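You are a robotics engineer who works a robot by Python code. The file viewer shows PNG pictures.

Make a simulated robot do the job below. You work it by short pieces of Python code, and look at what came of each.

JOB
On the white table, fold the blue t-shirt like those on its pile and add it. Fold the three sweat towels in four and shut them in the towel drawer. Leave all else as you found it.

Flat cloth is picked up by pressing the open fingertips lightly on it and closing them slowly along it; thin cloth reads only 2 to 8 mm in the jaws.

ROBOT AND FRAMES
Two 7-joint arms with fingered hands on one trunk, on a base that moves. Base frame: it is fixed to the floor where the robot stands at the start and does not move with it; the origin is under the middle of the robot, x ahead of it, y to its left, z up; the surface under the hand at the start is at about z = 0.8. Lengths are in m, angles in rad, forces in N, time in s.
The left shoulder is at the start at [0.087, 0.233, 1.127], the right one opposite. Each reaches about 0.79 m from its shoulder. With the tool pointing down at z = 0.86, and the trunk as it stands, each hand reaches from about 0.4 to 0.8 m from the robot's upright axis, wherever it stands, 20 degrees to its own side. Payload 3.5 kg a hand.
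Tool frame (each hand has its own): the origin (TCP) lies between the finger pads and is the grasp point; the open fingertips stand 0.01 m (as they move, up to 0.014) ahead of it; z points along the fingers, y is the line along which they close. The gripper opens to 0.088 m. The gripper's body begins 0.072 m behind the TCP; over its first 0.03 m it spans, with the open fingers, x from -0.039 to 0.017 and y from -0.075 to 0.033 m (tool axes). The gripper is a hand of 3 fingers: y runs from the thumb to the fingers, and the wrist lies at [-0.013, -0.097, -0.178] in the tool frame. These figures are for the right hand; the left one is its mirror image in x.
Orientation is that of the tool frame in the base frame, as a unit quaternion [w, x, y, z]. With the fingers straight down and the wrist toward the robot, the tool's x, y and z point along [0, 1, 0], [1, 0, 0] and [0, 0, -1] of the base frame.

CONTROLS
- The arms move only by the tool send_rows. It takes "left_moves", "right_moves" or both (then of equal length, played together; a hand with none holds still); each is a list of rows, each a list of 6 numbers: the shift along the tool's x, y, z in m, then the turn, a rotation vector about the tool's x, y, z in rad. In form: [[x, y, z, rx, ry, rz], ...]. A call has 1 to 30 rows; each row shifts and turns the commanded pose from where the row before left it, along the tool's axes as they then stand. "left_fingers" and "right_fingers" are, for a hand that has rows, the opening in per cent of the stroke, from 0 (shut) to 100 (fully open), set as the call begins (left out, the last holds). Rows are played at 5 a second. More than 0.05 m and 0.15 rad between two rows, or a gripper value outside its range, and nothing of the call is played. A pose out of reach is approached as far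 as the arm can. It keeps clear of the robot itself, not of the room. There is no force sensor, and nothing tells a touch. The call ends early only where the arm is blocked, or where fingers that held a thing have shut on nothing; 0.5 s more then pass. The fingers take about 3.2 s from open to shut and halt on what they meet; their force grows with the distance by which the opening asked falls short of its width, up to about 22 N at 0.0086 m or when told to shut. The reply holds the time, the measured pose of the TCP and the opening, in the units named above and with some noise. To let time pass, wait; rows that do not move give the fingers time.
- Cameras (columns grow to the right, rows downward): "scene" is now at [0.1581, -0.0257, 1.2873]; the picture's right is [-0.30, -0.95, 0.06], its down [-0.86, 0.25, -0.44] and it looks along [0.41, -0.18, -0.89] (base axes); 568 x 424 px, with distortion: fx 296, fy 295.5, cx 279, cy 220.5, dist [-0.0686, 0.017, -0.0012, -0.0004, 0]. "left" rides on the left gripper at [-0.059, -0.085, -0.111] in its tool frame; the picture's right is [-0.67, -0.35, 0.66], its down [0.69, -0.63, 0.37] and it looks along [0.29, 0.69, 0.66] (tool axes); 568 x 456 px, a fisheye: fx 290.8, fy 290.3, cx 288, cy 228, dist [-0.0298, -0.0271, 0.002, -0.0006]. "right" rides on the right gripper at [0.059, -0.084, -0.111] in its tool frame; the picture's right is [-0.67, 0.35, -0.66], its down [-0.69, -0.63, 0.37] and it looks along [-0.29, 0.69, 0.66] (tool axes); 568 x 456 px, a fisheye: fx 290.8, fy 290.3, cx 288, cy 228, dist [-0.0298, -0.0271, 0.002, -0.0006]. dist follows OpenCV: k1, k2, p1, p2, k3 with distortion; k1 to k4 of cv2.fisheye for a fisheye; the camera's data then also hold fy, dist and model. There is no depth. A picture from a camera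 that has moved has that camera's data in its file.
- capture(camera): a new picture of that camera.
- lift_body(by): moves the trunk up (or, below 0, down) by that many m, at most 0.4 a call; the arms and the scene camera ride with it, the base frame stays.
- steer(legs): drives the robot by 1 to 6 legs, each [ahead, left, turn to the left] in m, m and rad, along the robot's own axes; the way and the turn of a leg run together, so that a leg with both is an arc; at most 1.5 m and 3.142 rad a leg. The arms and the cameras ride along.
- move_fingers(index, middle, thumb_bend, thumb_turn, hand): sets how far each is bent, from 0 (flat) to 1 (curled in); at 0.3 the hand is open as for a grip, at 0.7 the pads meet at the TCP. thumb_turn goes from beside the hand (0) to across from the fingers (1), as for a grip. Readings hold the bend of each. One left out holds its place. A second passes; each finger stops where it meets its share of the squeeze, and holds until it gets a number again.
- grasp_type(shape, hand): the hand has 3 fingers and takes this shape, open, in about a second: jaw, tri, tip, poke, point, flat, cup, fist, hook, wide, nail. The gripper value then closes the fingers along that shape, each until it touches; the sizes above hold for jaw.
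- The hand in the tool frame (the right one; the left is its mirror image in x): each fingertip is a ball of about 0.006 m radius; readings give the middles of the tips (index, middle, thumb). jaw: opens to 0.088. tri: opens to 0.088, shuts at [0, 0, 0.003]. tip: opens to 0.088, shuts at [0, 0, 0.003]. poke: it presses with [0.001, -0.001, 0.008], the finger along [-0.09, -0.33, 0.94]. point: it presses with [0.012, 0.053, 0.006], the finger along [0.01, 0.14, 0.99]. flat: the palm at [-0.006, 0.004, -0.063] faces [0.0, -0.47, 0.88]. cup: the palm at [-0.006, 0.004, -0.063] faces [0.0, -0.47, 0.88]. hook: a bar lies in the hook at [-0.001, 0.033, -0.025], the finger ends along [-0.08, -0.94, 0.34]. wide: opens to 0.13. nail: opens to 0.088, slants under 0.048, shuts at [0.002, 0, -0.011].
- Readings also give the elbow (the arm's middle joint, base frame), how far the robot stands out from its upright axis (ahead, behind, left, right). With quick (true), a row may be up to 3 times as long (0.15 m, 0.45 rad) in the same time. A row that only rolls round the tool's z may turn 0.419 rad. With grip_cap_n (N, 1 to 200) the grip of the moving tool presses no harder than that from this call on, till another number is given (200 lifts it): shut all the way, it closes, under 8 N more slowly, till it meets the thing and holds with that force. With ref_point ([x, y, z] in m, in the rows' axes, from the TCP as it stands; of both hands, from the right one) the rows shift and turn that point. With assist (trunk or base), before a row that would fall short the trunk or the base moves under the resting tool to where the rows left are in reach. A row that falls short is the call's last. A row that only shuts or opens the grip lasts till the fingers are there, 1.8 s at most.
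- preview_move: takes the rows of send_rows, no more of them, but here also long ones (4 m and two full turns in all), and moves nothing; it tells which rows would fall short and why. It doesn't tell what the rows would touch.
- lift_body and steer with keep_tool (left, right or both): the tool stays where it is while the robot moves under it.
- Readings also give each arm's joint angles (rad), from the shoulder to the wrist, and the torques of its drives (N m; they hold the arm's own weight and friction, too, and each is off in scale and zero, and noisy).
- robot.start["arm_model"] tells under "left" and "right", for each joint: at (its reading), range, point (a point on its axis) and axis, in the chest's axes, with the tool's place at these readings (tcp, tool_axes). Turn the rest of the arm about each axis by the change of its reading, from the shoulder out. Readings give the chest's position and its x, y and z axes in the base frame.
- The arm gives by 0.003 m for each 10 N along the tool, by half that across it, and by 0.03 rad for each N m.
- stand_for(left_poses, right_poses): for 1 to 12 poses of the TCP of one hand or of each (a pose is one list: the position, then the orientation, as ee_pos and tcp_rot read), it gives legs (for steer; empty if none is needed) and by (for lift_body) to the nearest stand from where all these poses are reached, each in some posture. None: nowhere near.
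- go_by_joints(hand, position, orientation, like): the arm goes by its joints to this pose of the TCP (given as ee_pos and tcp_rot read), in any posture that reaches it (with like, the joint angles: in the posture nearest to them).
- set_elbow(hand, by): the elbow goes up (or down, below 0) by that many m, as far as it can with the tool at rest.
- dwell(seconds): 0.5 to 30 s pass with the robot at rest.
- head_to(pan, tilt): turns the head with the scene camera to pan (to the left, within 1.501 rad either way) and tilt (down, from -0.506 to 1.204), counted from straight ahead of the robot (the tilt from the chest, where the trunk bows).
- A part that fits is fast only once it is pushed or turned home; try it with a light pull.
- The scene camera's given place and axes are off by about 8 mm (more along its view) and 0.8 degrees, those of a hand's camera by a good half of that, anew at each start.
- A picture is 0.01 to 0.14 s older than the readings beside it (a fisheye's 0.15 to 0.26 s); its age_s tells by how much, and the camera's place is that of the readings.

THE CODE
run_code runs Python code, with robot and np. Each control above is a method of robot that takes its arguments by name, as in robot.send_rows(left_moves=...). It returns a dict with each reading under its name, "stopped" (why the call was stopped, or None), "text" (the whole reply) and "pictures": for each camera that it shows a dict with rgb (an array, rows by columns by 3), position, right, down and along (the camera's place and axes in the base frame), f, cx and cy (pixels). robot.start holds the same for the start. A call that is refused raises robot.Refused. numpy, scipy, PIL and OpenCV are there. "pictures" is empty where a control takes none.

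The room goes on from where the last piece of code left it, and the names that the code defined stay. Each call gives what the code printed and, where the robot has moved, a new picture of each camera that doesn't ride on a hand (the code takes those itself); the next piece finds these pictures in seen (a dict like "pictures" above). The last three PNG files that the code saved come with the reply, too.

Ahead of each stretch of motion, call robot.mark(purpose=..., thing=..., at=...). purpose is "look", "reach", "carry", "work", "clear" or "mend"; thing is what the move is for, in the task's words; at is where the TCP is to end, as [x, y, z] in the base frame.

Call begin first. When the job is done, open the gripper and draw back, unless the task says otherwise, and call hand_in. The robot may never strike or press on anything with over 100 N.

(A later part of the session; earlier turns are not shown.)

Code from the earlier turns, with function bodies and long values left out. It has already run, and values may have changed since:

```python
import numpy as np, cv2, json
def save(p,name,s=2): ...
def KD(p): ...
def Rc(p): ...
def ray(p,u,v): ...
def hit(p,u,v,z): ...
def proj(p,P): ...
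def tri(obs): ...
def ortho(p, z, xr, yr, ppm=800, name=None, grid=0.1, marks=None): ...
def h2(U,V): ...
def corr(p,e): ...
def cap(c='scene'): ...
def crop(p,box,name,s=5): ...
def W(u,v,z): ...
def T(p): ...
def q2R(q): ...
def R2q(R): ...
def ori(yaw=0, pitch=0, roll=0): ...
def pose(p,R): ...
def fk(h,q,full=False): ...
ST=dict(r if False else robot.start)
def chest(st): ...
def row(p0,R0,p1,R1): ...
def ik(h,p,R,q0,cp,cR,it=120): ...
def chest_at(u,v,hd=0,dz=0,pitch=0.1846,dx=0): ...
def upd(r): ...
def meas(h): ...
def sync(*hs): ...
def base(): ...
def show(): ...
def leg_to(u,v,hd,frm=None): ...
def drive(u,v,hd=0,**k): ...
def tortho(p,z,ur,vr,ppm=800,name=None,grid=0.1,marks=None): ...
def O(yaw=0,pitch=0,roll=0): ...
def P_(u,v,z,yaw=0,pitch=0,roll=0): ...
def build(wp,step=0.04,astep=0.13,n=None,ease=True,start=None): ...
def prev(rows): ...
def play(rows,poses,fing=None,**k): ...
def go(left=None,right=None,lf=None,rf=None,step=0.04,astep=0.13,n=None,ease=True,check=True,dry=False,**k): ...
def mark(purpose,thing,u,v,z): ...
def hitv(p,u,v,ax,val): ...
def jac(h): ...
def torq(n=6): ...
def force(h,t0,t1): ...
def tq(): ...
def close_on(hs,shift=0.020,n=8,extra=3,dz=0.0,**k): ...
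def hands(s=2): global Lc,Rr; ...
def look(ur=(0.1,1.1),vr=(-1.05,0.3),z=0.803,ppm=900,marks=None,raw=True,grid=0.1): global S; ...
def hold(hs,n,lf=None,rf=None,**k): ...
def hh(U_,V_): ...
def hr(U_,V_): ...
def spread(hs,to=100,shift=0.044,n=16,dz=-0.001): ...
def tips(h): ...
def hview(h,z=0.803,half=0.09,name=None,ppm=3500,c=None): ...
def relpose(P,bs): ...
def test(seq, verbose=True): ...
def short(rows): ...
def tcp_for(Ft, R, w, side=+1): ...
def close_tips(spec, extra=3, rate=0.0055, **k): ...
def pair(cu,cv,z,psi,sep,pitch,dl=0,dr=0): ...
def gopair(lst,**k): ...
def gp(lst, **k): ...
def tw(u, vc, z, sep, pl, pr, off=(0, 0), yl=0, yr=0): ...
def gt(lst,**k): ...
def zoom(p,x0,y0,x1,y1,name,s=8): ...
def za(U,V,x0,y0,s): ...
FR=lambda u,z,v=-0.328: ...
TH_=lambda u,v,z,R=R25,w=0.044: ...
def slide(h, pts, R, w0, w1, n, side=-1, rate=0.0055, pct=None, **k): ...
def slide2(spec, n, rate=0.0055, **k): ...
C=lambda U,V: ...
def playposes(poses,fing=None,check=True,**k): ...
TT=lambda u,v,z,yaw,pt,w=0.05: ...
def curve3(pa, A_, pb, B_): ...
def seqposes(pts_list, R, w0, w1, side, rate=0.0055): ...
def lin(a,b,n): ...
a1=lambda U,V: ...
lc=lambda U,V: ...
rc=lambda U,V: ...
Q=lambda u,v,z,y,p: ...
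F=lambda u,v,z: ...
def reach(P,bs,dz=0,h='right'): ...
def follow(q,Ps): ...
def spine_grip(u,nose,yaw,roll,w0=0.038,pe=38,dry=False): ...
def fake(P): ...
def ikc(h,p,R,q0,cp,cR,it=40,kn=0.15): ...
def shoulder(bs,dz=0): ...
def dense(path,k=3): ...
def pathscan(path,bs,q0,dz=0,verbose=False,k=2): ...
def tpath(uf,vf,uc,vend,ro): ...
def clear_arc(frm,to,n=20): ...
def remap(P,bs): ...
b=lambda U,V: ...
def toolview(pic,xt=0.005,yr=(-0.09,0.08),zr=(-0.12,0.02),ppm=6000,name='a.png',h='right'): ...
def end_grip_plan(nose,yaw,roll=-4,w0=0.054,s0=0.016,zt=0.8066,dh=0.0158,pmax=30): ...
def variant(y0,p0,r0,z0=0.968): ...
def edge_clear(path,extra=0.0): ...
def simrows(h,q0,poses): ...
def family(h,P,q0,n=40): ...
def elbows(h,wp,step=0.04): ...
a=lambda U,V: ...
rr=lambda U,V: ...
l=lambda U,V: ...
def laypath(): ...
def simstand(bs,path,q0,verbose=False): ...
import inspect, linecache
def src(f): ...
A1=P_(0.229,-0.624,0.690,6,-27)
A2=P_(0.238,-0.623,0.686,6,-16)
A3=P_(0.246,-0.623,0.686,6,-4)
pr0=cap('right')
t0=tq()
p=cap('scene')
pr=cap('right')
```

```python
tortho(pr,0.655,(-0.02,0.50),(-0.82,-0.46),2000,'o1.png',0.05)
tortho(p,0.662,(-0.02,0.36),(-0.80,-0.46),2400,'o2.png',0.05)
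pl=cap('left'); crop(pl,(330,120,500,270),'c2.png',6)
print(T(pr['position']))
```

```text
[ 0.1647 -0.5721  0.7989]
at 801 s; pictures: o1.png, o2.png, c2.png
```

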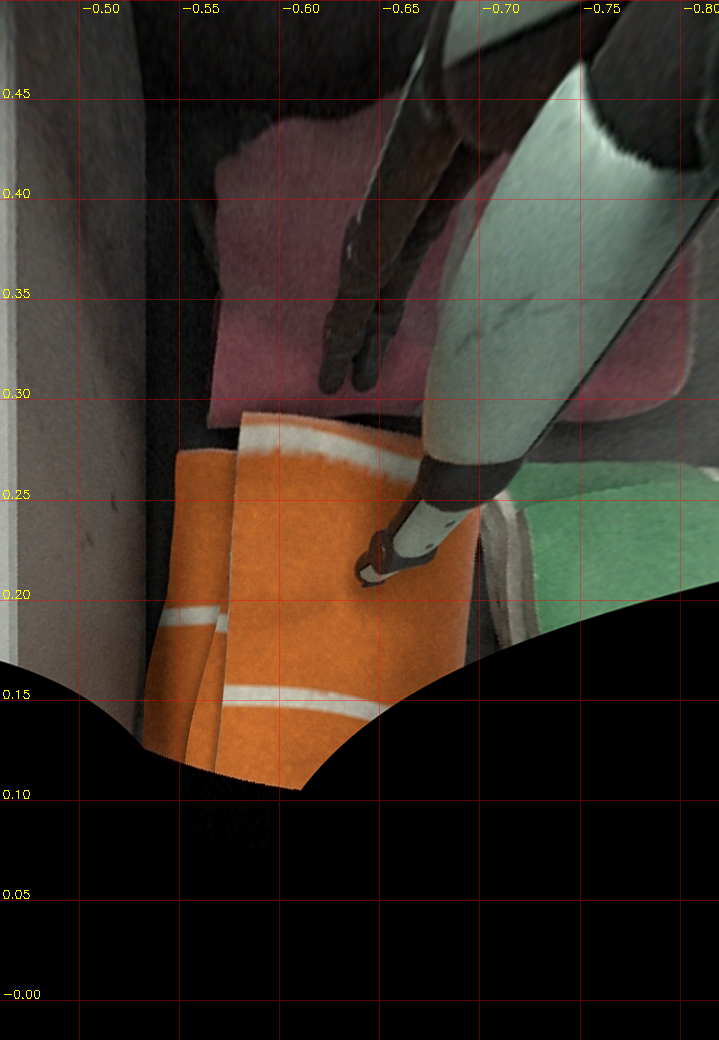

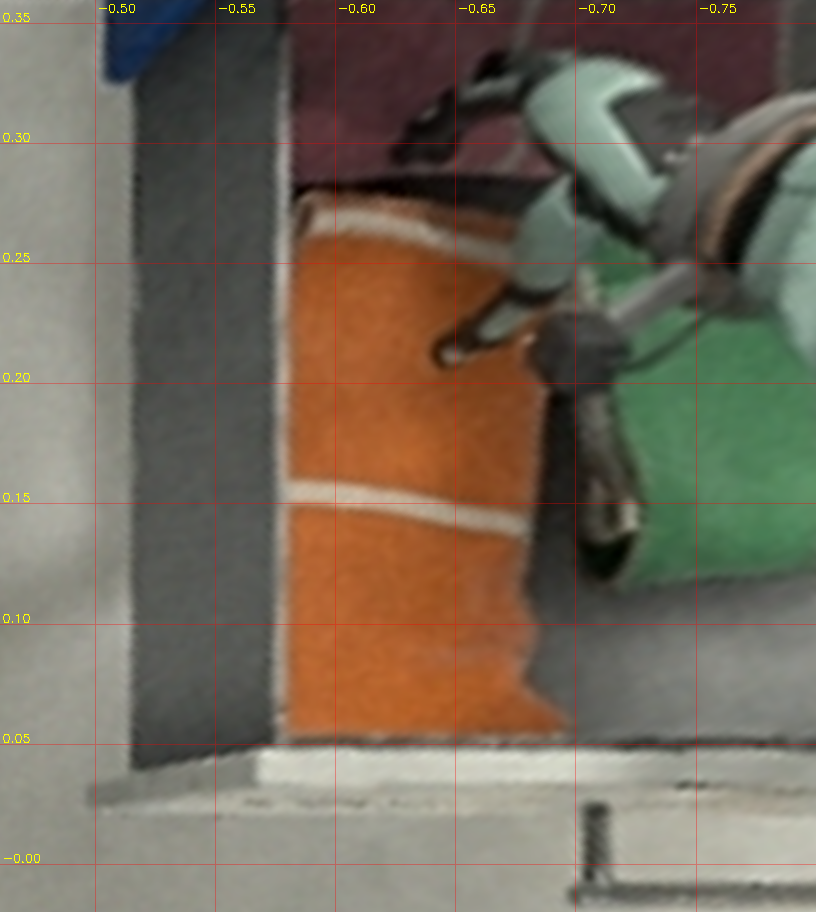

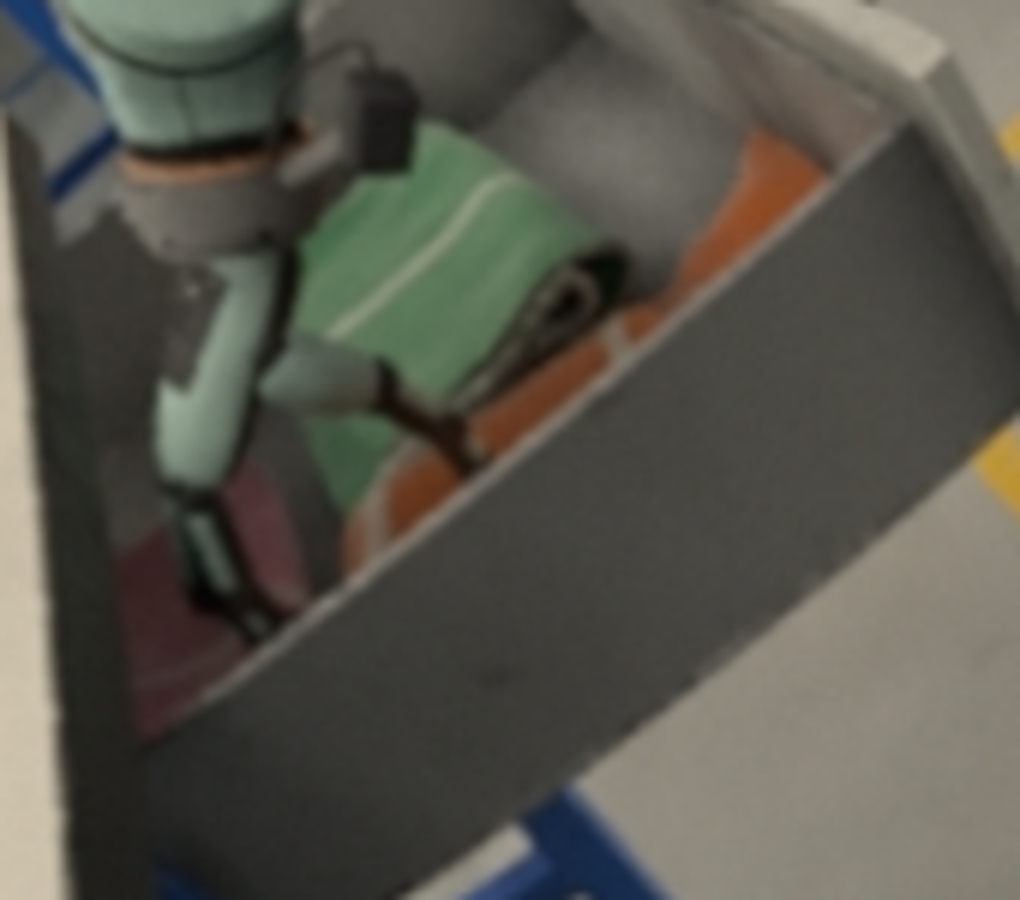

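```python
B1=P_(0.252,-0.625,0.669,3,2)
B2=P_(0.272,-0.630,0.669,3,4)
B3=P_(0.268,-0.630,0.690,3,12)
B4=P_(0.235,-0.635,0.715,0,12)
B5=P_(0.19,-0.65,0.78,-5,15)
print(edge_clear([B1,B2,B3,B4,B5],0.03))
for P in(B1,B2,B3,B4):
    w=0.067
    print(T(P[0]+P[1]@np.array([0,0.006+w/2,0.003])).round(3),T(P[0]+P[1]@np.array([0,-0.006-w/2,0.003])).round(3),'cam',T(P[0]+P[1]@np.array([0.059,-0.084,-0.111])).round(3),'wrist',T(P[0]+P[1]@np.array([-0.013,-0.097,-0.178])).round(3))
go(right=[B1,B2,B3,B4,B5],step=0.01,dry=True)
cp,cR=chest(ST)
print(tips('right'))
```

```text
[0.011 0.014 0.016 0.019 0.022 0.019 0.017 0.014 0.011 0.009 0.006 0.003 0.001 0.004 0.006 0.009 0.013 0.017 0.029 0.04  0.054]
[ 0.292 -0.623  0.667] [ 0.213 -0.627  0.665] cam [ 0.161 -0.571  0.777] wrist [ 0.15  -0.643  0.844]
[ 0.312 -0.628  0.669] [ 0.233 -0.632  0.663] cam [ 0.177 -0.576  0.774] wrist [ 0.164 -0.649  0.84 ]
[ 0.307 -0.628  0.695] [ 0.23  -0.632  0.679] cam [ 0.16  -0.577  0.781] wrist [ 0.137 -0.65   0.844]
[ 0.274 -0.635  0.72 ] [ 0.197 -0.635  0.704] cam [ 0.13  -0.576  0.806] wrist [ 0.103 -0.648  0.869]
21 every row is in reach
[array([ 0.2881, -0.614 ,  0.6785]), array([ 0.2889, -0.6277,  0.6789]), array([ 0.2059, -0.6279,  0.6867])]
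at 801 s; pictures: scene
```

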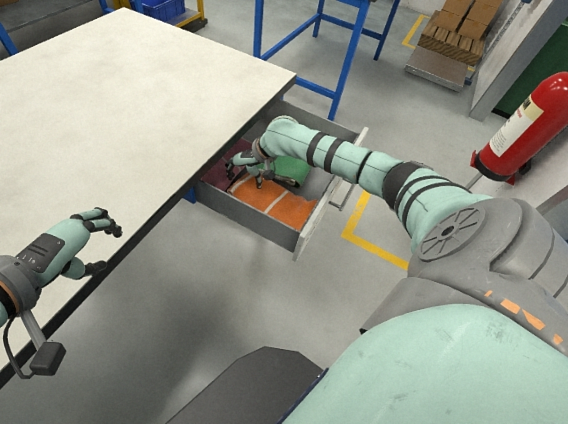

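```python
C0=P_(0.232,-0.624,0.697,4,-2)
C1=P_(0.198,-0.626,0.696,0,0)
C2=P_(0.193,-0.626,0.669,0,0)
print(edge_clear([C0,C1,C2],0.03))
mark('reach','orange sweat towel',0.193,-0.626,0.669)
t0=tq()
r=go(right=[C0,C1,C2],step=0.016)
t1=tq(); print(force('right',t0,t1)); show(); print(tips('right'))
pr=cap('right'); save(pr,'r.png')
```

```text
[0.011 0.013 0.014 0.016 0.018 0.027 0.035 0.044 0.052 0.056 0.06  0.064 0.068]
[2.1778 0.2458 3.83  ]
t 802.4 base [-0.146 -0.085] -0.318 chest [-0.125 -0.094  1.116] pitch 0.181
  left [ 0.2363 -0.2442  0.9193] cmd [ 0.2347 -0.2439  0.92  ] w 0.0334 z [ 0.09 -0.42 -0.91] y [ 0.18 -0.89  0.42] elb [0.28 0.09 1.26] q [ 2.19  0.77 -2.25  2.28  2.52  0.79 -0.93]
  right [ 0.1949 -0.6265  0.6693] cmd [ 0.193 -0.626  0.669] w 0.0696 z [-0.  0. -1.] y [ 1. -0. -0.] elb [-0.17 -0.58  0.94] q [ 0.3   0.98 -0.36  1.47  1.3  -0.79  0.03]
[array([ 0.2363, -0.6211,  0.6663]), array([ 0.2356, -0.6348,  0.6666]), array([ 0.1527, -0.6263,  0.6687])]
at 802 s; pictures: scene, r.png
```

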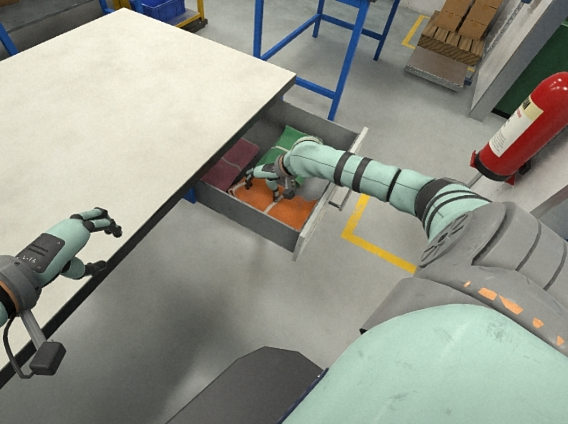

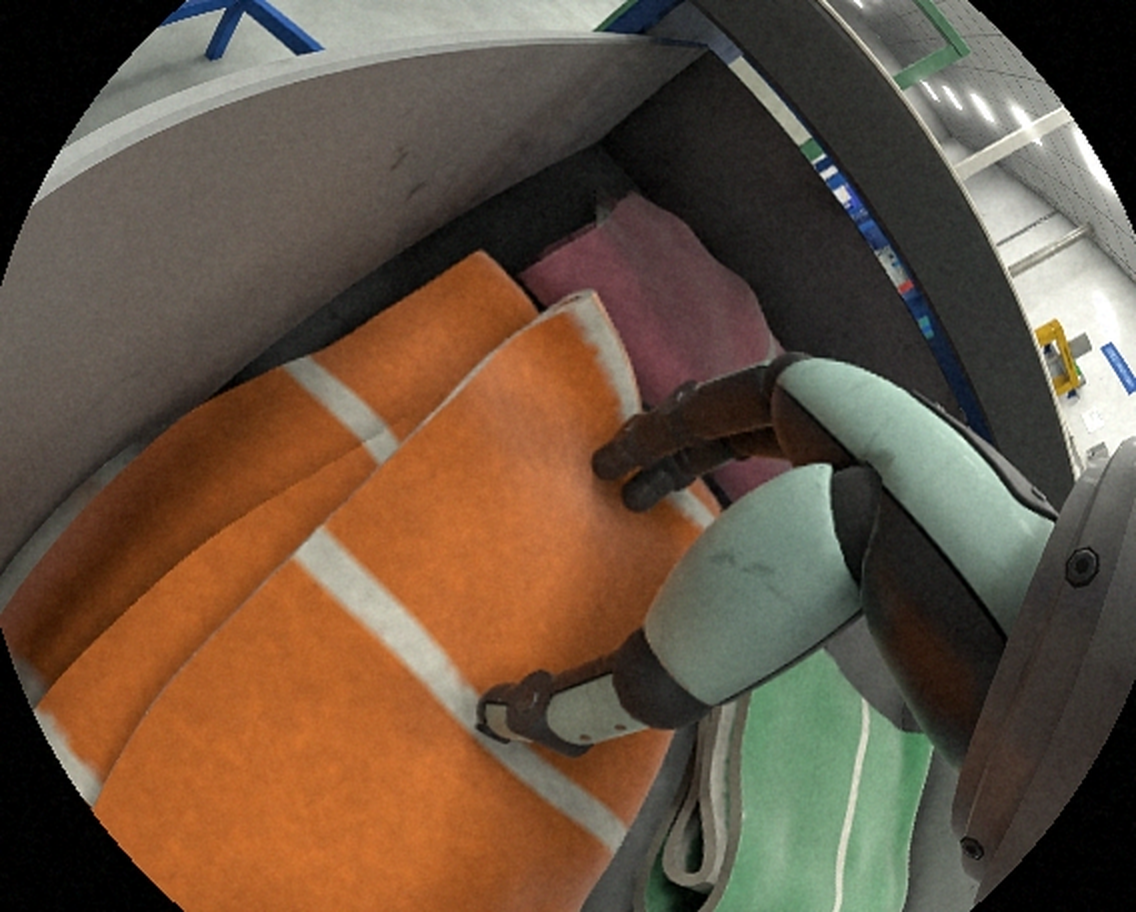

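```python
mark('work','orange sweat towel',0.213,-0.631,0.666)
D0=P_(0.194,-0.626,0.666,0,3.5)
D1=P_(0.213,-0.631,0.666,5,3.5)
r=go(right=[D0],n=1,ease=False); print(force('right',t0,tq()))
r=go(right=[D1],n=5,ease=False); print(force('right',t0,tq()))
show()
p=cap('scene'); crop(p,(200,90,380,270),'c1.png',6)
pr=cap('right'); save(pr,'r.png')
```

```text
[0.5277 0.3353 7.4861]
[1.8534 0.4063 4.3574]
t 804.2 base [-0.146 -0.085] -0.318 chest [-0.125 -0.094  1.116] pitch 0.181
  left [ 0.2363 -0.2441  0.9193] cmd [ 0.2347 -0.2439  0.92  ] w 0.0334 z [ 0.09 -0.42 -0.91] y [ 0.18 -0.89  0.42] elb [0.28 0.09 1.26] q [ 2.19  0.76 -2.25  2.28  2.52  0.79 -0.93]
  right [ 0.2143 -0.6317  0.6672] cmd [ 0.213 -0.631  0.666] w 0.0698 z [ 0.05  0.   -1.  ] y [0.99 0.09 0.05] elb [-0.15 -0.58  0.93] q [ 0.35  0.95 -0.38  1.36  1.46 -0.74 -0.24]
at 804 s; pictures: scene, c1.png, r.png
```

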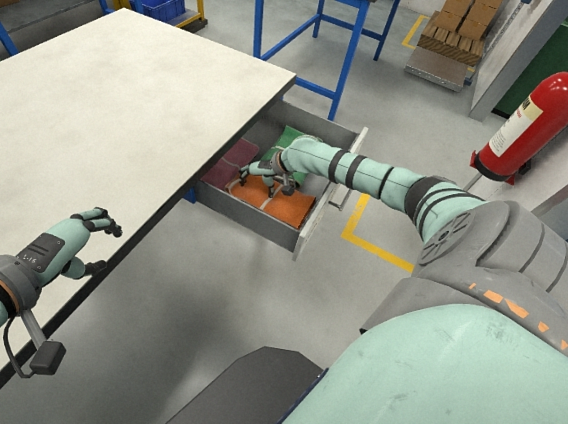

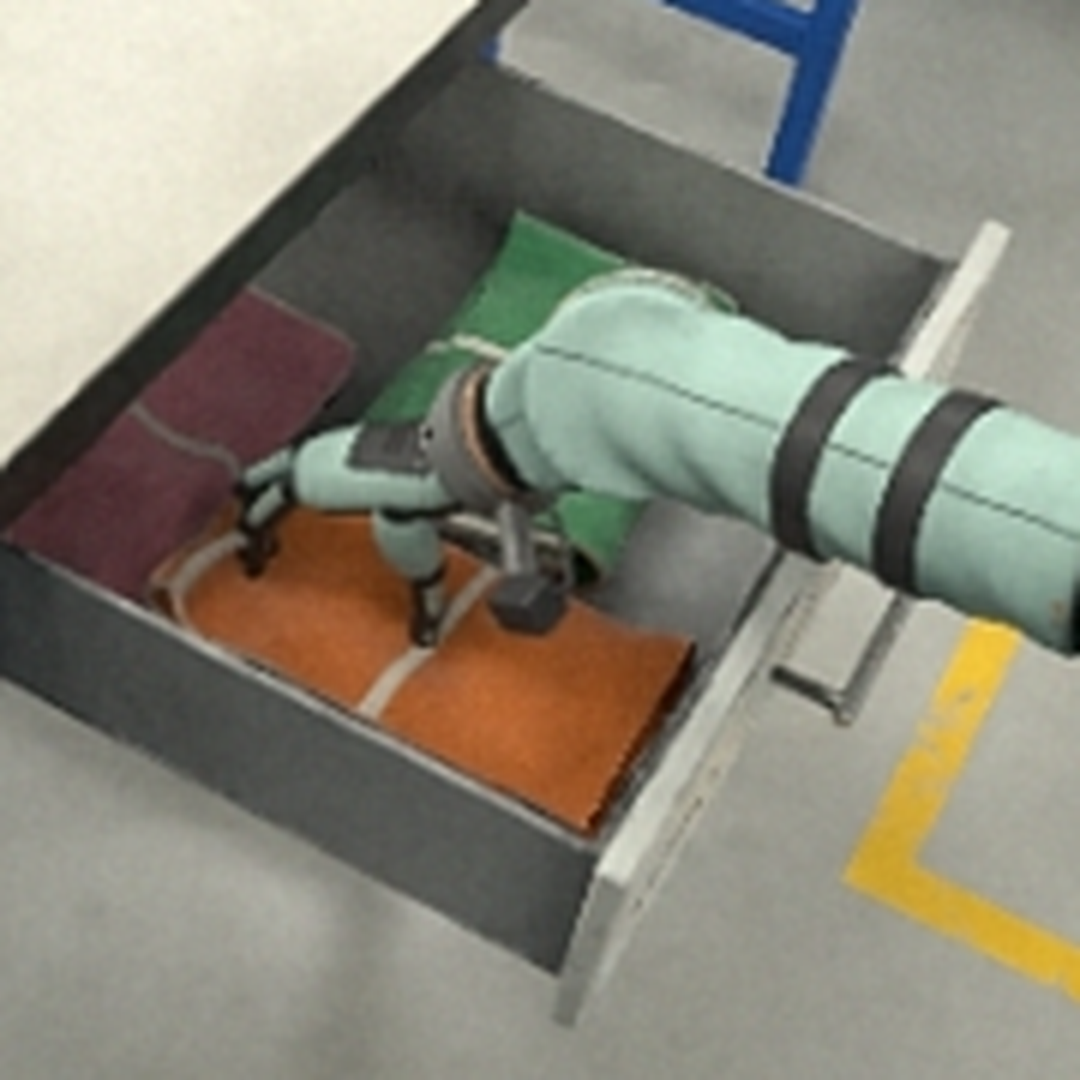

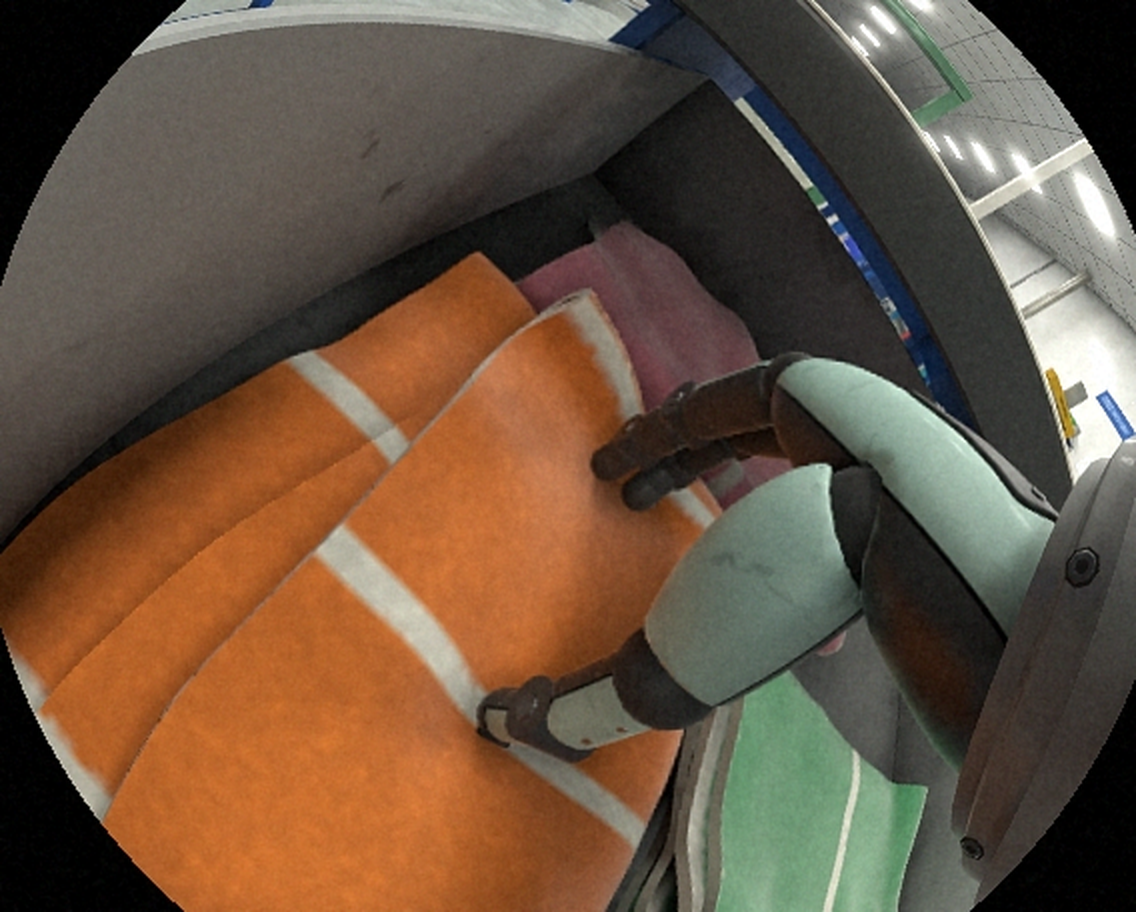

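```python
cp,cR=chest(ST)
print([ (np.round(j['range'],2).tolist()) for j in robot.start['arm_model']['right']['joints']] if 'joints' in robot.start['arm_model']['right'] else robot.start['arm_model']['right'].keys())
def shutpath(yaw,pit,v=-0.625):
    return [P_(0.208,-0.631,0.70,5,4),P_(0.18,-0.63,0.77,0,8),P_(0.10,-0.63,0.82,yaw*0.3,pit*0.4),P_(0.005,v,0.805,yaw*0.7,pit*0.7),P_(-0.025,v,0.75,yaw*0.9,pit*0.9),P_(0.0,v,0.708,yaw,pit),P_(0.15,v,0.708,yaw,pit),P_(0.306,v,0.708,yaw,pit)]
for yaw,pit in((-25,50),(-10,50),(0,45),(-35,45),(-25,35),(0,30),(15,40)):
    wp=shutpath(yaw,pit)
    rows,poses=build({'right':wp},0.04); o=simrows('right',ST['right_joint angles'],poses['right'])
    Q=np.array([a[0] for a in o]); 
    print(yaw,pit,'err',round(max(a[1] for a in o),4),'maxdq',np.abs(np.diff(Q,axis=0)).max(0).round(2),'\n  q mid',Q[len(Q)*3//5].round(2),'q end',Q[-1].round(2),'elb',o[len(Q)*3//5][2].round(2),o[-1][2].round(2))
    go(right=wp,dry=True)
```

```text
dict_keys(['at', 'range', 'point', 'axis', 'slides', 'tcp', 'tool_axes'])
-25 50 err 0.0003 maxdq [0.25 0.16 0.19 0.17 0.16 0.29 0.16] 
  q mid [-0.42  0.61  0.    1.7   0.64  0.49 -0.26] q end [ 0.28  0.33  0.05  1.26  0.68  0.17 -0.43] elb [-0.35 -0.45  0.9 ] [-0.13 -0.44  0.83]
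20 every row is in reach
-10 50 err 0.0003 maxdq [0.31 0.17 0.2  0.18 0.27 0.52 0.19] 
  q mid [-0.34  1.01 -0.33  1.57  0.65  0.83 -0.18] q end [ 0.38  0.75 -0.49  1.15  0.76  0.46 -0.13] elb [-0.33 -0.54  0.96] [-0.13 -0.54  0.89]
20 every row is in reach
0 45 err 0.0003 maxdq [0.26 0.28 0.17 0.18 0.31 0.2  0.46] 
  q mid [-0.26  0.4   0.47  1.53  2.42 -0.99 -1.5 ] q end [ 0.38  0.4   0.24  1.08  2.12 -0.69 -1.52] elb [-0.3  -0.42  0.86] [-0.11 -0.47  0.85]
20 every row is in reach
-35 45 err 0.0002 maxdq [0.23 0.18 0.19 0.15 0.15 0.22 0.16] 
  q mid [-0.47  0.28  0.24  1.84  0.41  0.16 -0.05] q end [ 0.35 -0.01  0.42  1.35  0.21 -0.07 -0.24] elb [-0.35 -0.36  0.87] [-0.09 -0.36  0.82]
21 every row is in reach
-25 35 err 0.0002 maxdq [0.24 0.15 0.19 0.16 0.12 0.22 0.16] 
  q mid [-0.43  0.52  0.17  1.87  0.72 -0.08 -0.09] q end [ 0.32  0.21  0.25  1.4   0.46 -0.39 -0.11] elb [-0.35 -0.43  0.89] [-0.11 -0.42  0.82]
20 every row is in reach
0 30 err 0.0003 maxdq [0.26 0.21 0.18 0.16 0.23 0.14 0.35] 
  q mid [-0.35  0.63  0.3   1.69  2.1  -0.68 -1.19] q end [ 0.39  0.67 -0.13  1.22  1.69 -0.45 -0.86] elb [-0.33 -0.47  0.9 ] [-0.12 -0.53  0.88]
20 every row is in reach
15 40 err 0.0003 maxdq [0.24 0.2  0.2  0.19 0.26 0.2  0.36] 
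  q mid [-0.21  0.61  0.37  1.4   2.52 -1.21 -1.42] q end [ 0.51  0.56  0.12  0.85  2.27 -1.01 -1.45] elb [-0.3  -0.48  0.88] [-0.08 -0.51  0.88]
20 every row is in reach
at 804 s; pictures: scene
```

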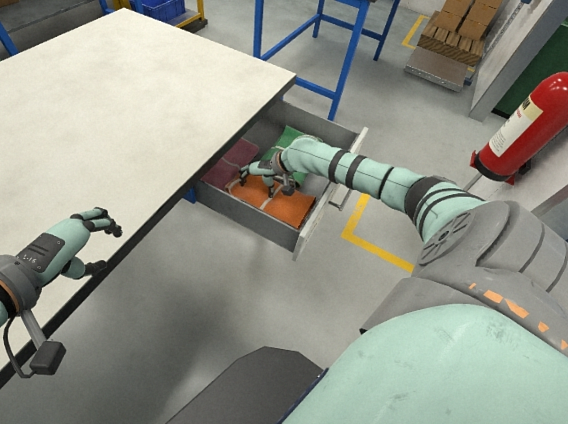

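```python
p=cap('scene'); pl=cap('left')
save(p,'s.png'); save(pl,'l.png')
X,e=tri([(p,489,166),(pl,479,54)]); print(T(X).round(3),e)
for uv in((555,85),(520,125),(489,166)):
    print(uv,[hitv(p,*uv,0,uu).round(2) for uu in(-0.4,-0.5)])
print(T(p['position']))
```

```text
[-0.449 -1.307  0.572] [0.0008891518711906688, 0.0008891518711906326]
(555, 85) [array([-0.4 , -1.25,  0.93]), array([-0.5 , -1.53,  0.83])]
(520, 125) [array([-0.4 , -1.23,  0.8 ]), array([-0.5 , -1.52,  0.66])]
(489, 166) [array([-0.4 , -1.18,  0.66]), array([-0.5 , -1.45,  0.48])]
[-0.0283 -0.1755  1.2991]
at 804 s; pictures: s.png, l.png
```

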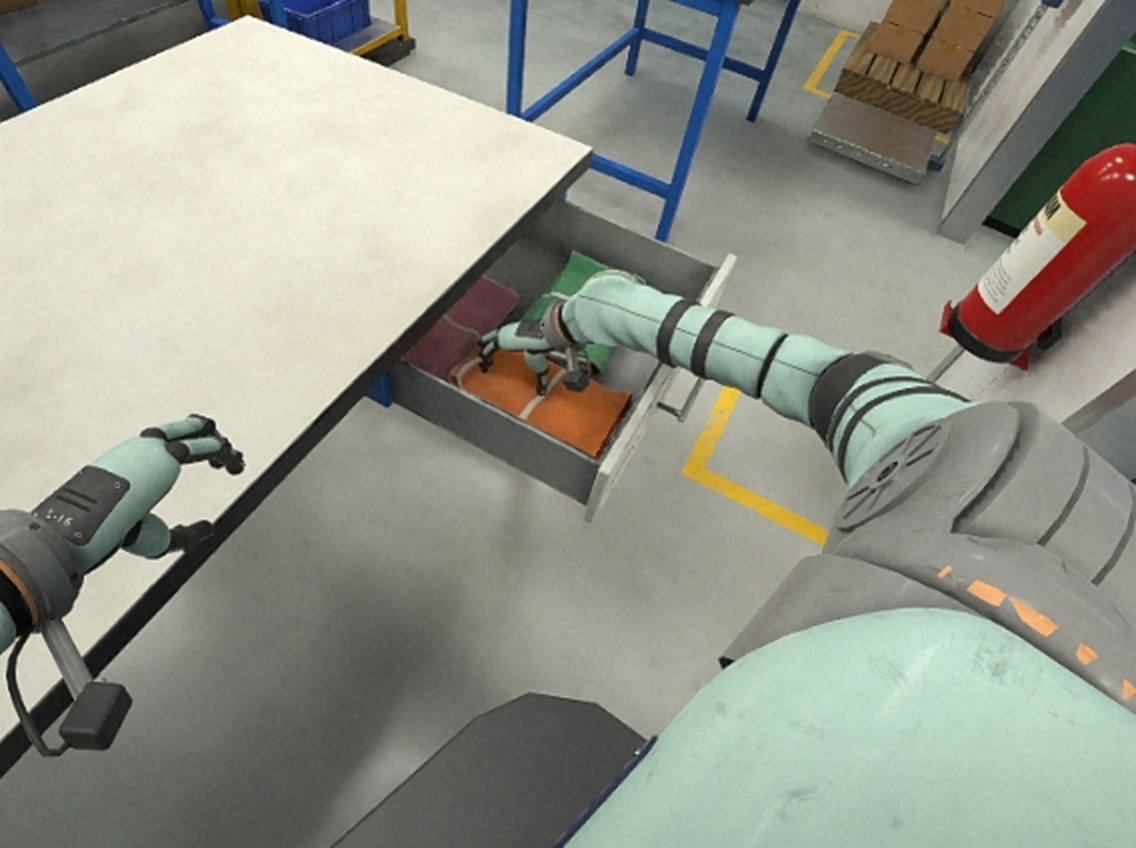

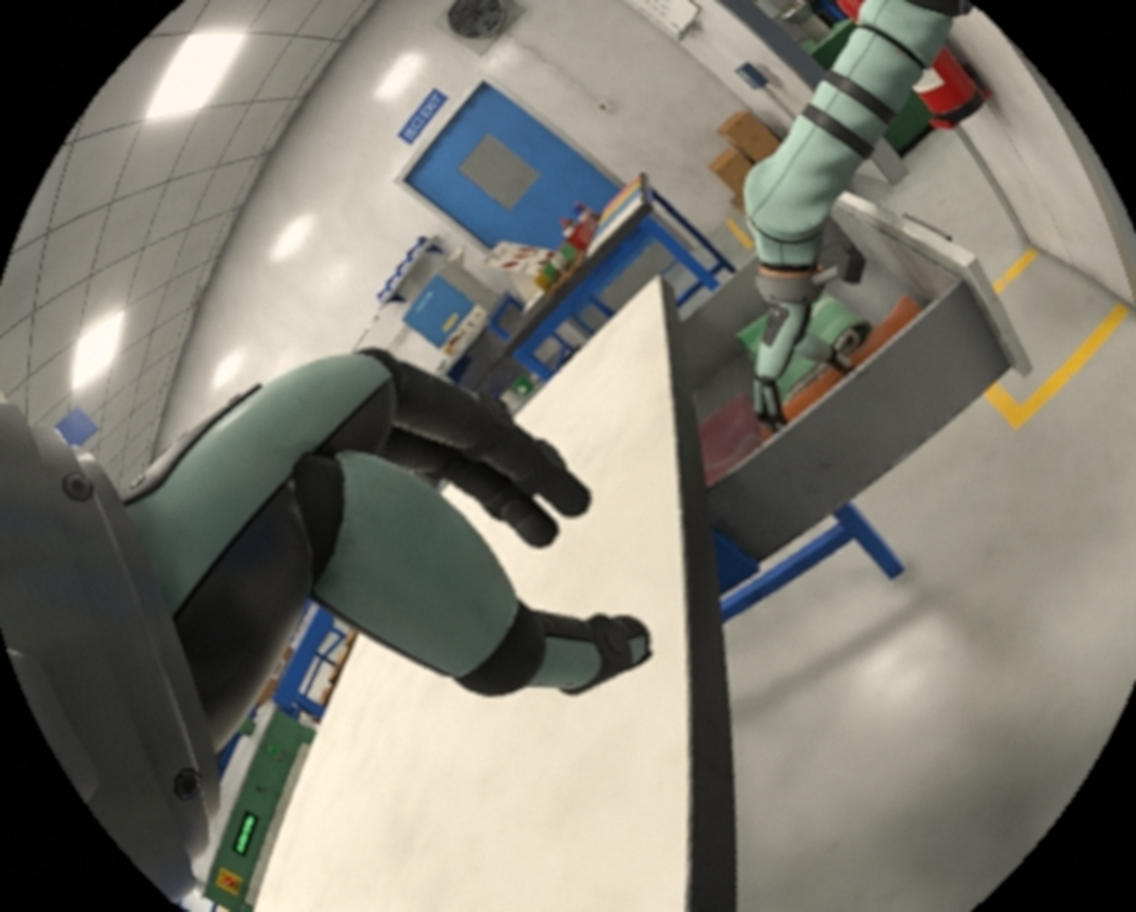

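```python
SP=shutpath(-22,52)
mark('clear','orange sweat towel',0.10,-0.63,0.82)
r=go(right=SP[:3],step=0.035)
show()
p=cap('scene'); crop(p,(190,90,380,270),'c1.png',6)
pr=cap('right'); save(pr,'r.png')
tortho(pr,0.66,(-0.02,0.50),(-0.96,-0.46),1800,'o1.png',0.05)
```

```text
t 806.3 base [-0.146 -0.085] -0.318 chest [-0.126 -0.095  1.116] pitch 0.181
  left [ 0.2367 -0.2448  0.9191] cmd [ 0.2347 -0.2439  0.92  ] w 0.0334 z [ 0.09 -0.42 -0.91] y [ 0.18 -0.89  0.42] elb [0.28 0.09 1.26] q [ 2.18  0.77 -2.25  2.28  2.52  0.79 -0.93]
  right [ 0.1024 -0.631   0.8191] cmd [ 0.1  -0.63  0.82] w 0.0716 z [ 0.35 -0.04 -0.94] y [ 0.93 -0.11  0.35] elb [-0.33 -0.57  1.02] q [-0.43  1.16  0.24  2.04  1.22 -0.44  0.14]
at 806 s; pictures: scene, c1.png, r.png, o1.png
```

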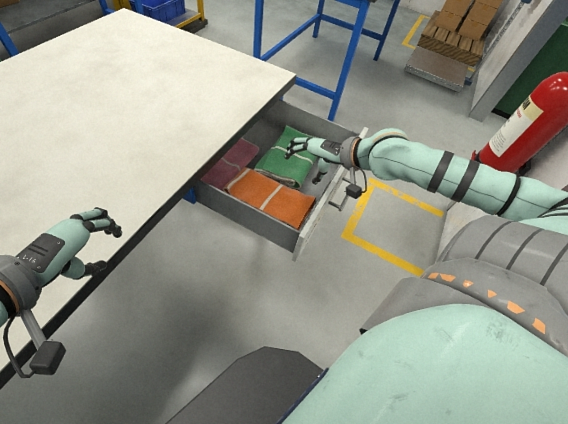

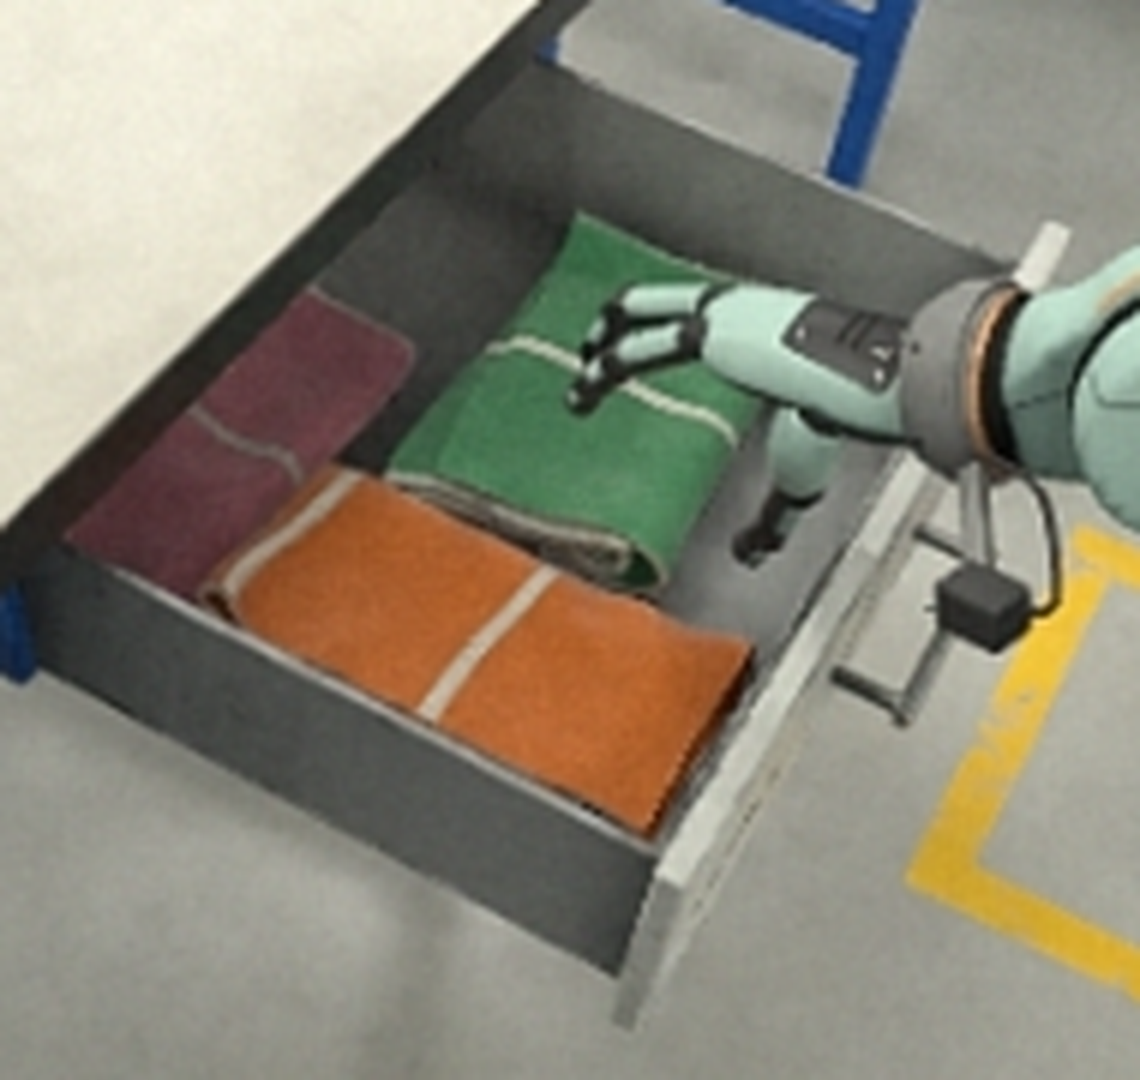

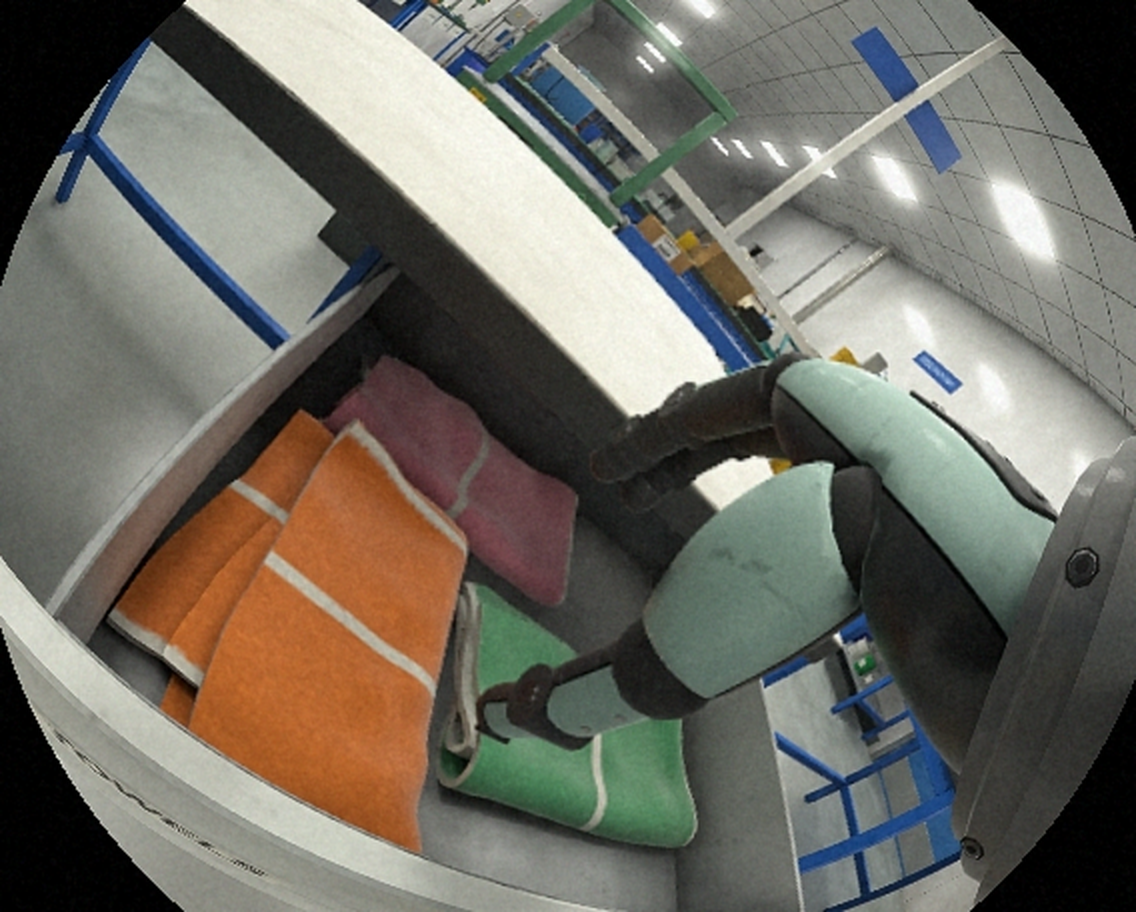

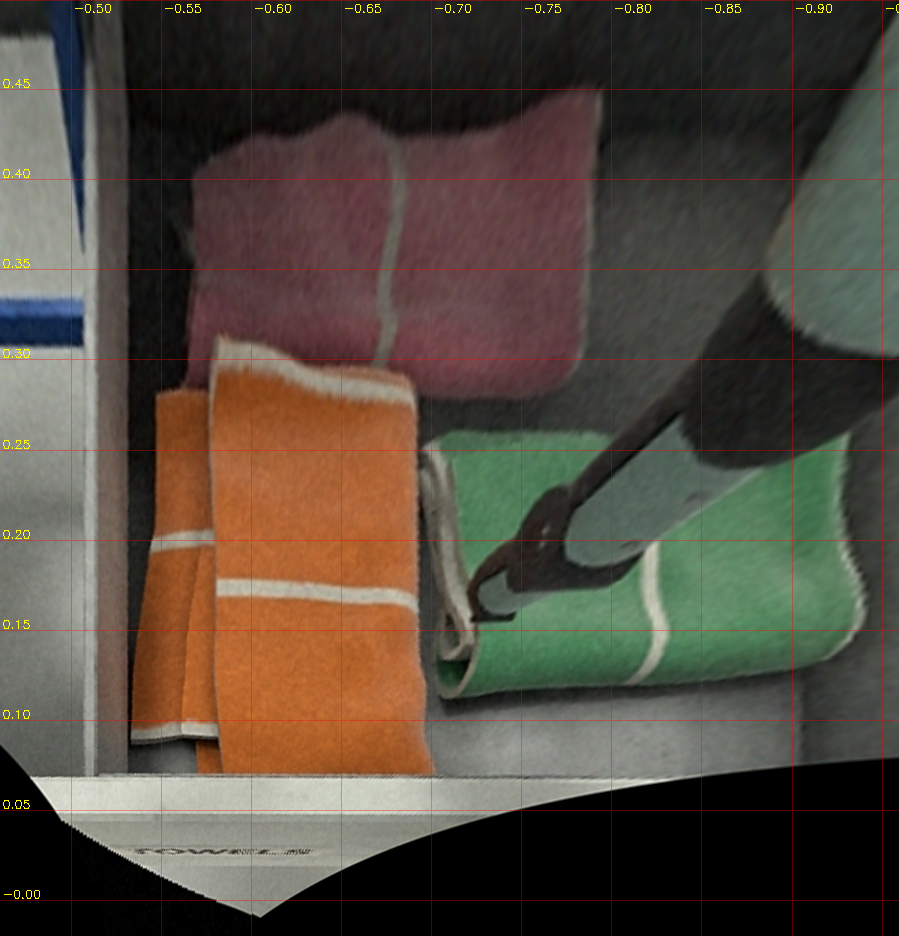

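```python
crop(pr,(30,180,270,440),'c2.png',4)
print(T(pr['position']))
def h2p(U,V): return ((U+.5)/2-.5,(V+.5)/2-.5)
print('L3 corner',hitv(pr,*h2p(107,620),2,0.649).round(3))
print('L2 corner',hitv(pr,*h2p(163,658),2,0.656).round(3))
print('L4 edge',hitv(pr,*h2p(162,708),2,0.648).round(3))
print('L1 edge',hitv(pr,*h2p(190,730),2,0.660).round(3))
print('L1 corner (scene)',hitv(p,*za(648,826,190,90,6),2,0.657).round(3), 'spine hem',hitv(p,*za(752,642,190,90,6),2,0.672).round(3))
print('low crease corner',hitv(pr,*h2p(303,409),2,0.66).round(3),'up crease corner',hitv(pr,*h2p(355,420),2,0.68).round(3))
ks=sorted([k for k in linecache.cache if k.startswith('code')],key=lambda k:int(''.join(c for c in k if c.isdigit()) or 0))
print(len(ks),ks[-3:])
import re
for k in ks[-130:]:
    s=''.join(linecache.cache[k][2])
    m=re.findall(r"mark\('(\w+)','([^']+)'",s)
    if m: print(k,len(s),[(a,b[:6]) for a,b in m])
```

```text
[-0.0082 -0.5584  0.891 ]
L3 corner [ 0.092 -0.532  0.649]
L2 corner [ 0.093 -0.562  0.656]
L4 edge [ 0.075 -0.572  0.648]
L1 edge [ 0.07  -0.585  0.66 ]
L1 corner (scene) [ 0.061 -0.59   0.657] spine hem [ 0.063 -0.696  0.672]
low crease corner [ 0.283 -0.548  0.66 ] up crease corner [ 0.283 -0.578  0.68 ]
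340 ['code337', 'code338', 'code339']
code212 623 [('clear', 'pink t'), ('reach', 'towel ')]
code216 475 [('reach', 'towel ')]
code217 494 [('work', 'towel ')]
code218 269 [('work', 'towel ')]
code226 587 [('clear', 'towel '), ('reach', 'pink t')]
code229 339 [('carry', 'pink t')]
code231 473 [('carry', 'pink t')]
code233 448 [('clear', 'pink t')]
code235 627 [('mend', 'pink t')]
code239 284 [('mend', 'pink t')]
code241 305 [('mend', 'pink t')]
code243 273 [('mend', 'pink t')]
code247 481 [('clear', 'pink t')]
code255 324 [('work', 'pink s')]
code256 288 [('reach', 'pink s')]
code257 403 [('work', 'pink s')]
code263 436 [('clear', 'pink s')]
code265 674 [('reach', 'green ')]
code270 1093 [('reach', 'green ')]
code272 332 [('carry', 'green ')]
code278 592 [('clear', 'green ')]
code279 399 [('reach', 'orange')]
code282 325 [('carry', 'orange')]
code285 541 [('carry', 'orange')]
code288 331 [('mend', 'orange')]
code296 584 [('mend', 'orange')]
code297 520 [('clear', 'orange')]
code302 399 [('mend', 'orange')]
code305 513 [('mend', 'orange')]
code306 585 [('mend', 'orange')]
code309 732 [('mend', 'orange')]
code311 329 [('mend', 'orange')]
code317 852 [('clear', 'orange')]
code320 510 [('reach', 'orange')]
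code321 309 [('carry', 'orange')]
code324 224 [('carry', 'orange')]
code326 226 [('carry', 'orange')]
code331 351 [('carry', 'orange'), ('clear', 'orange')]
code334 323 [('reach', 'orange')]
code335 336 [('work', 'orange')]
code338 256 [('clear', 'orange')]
at 806 s; pictures: c2.png
```

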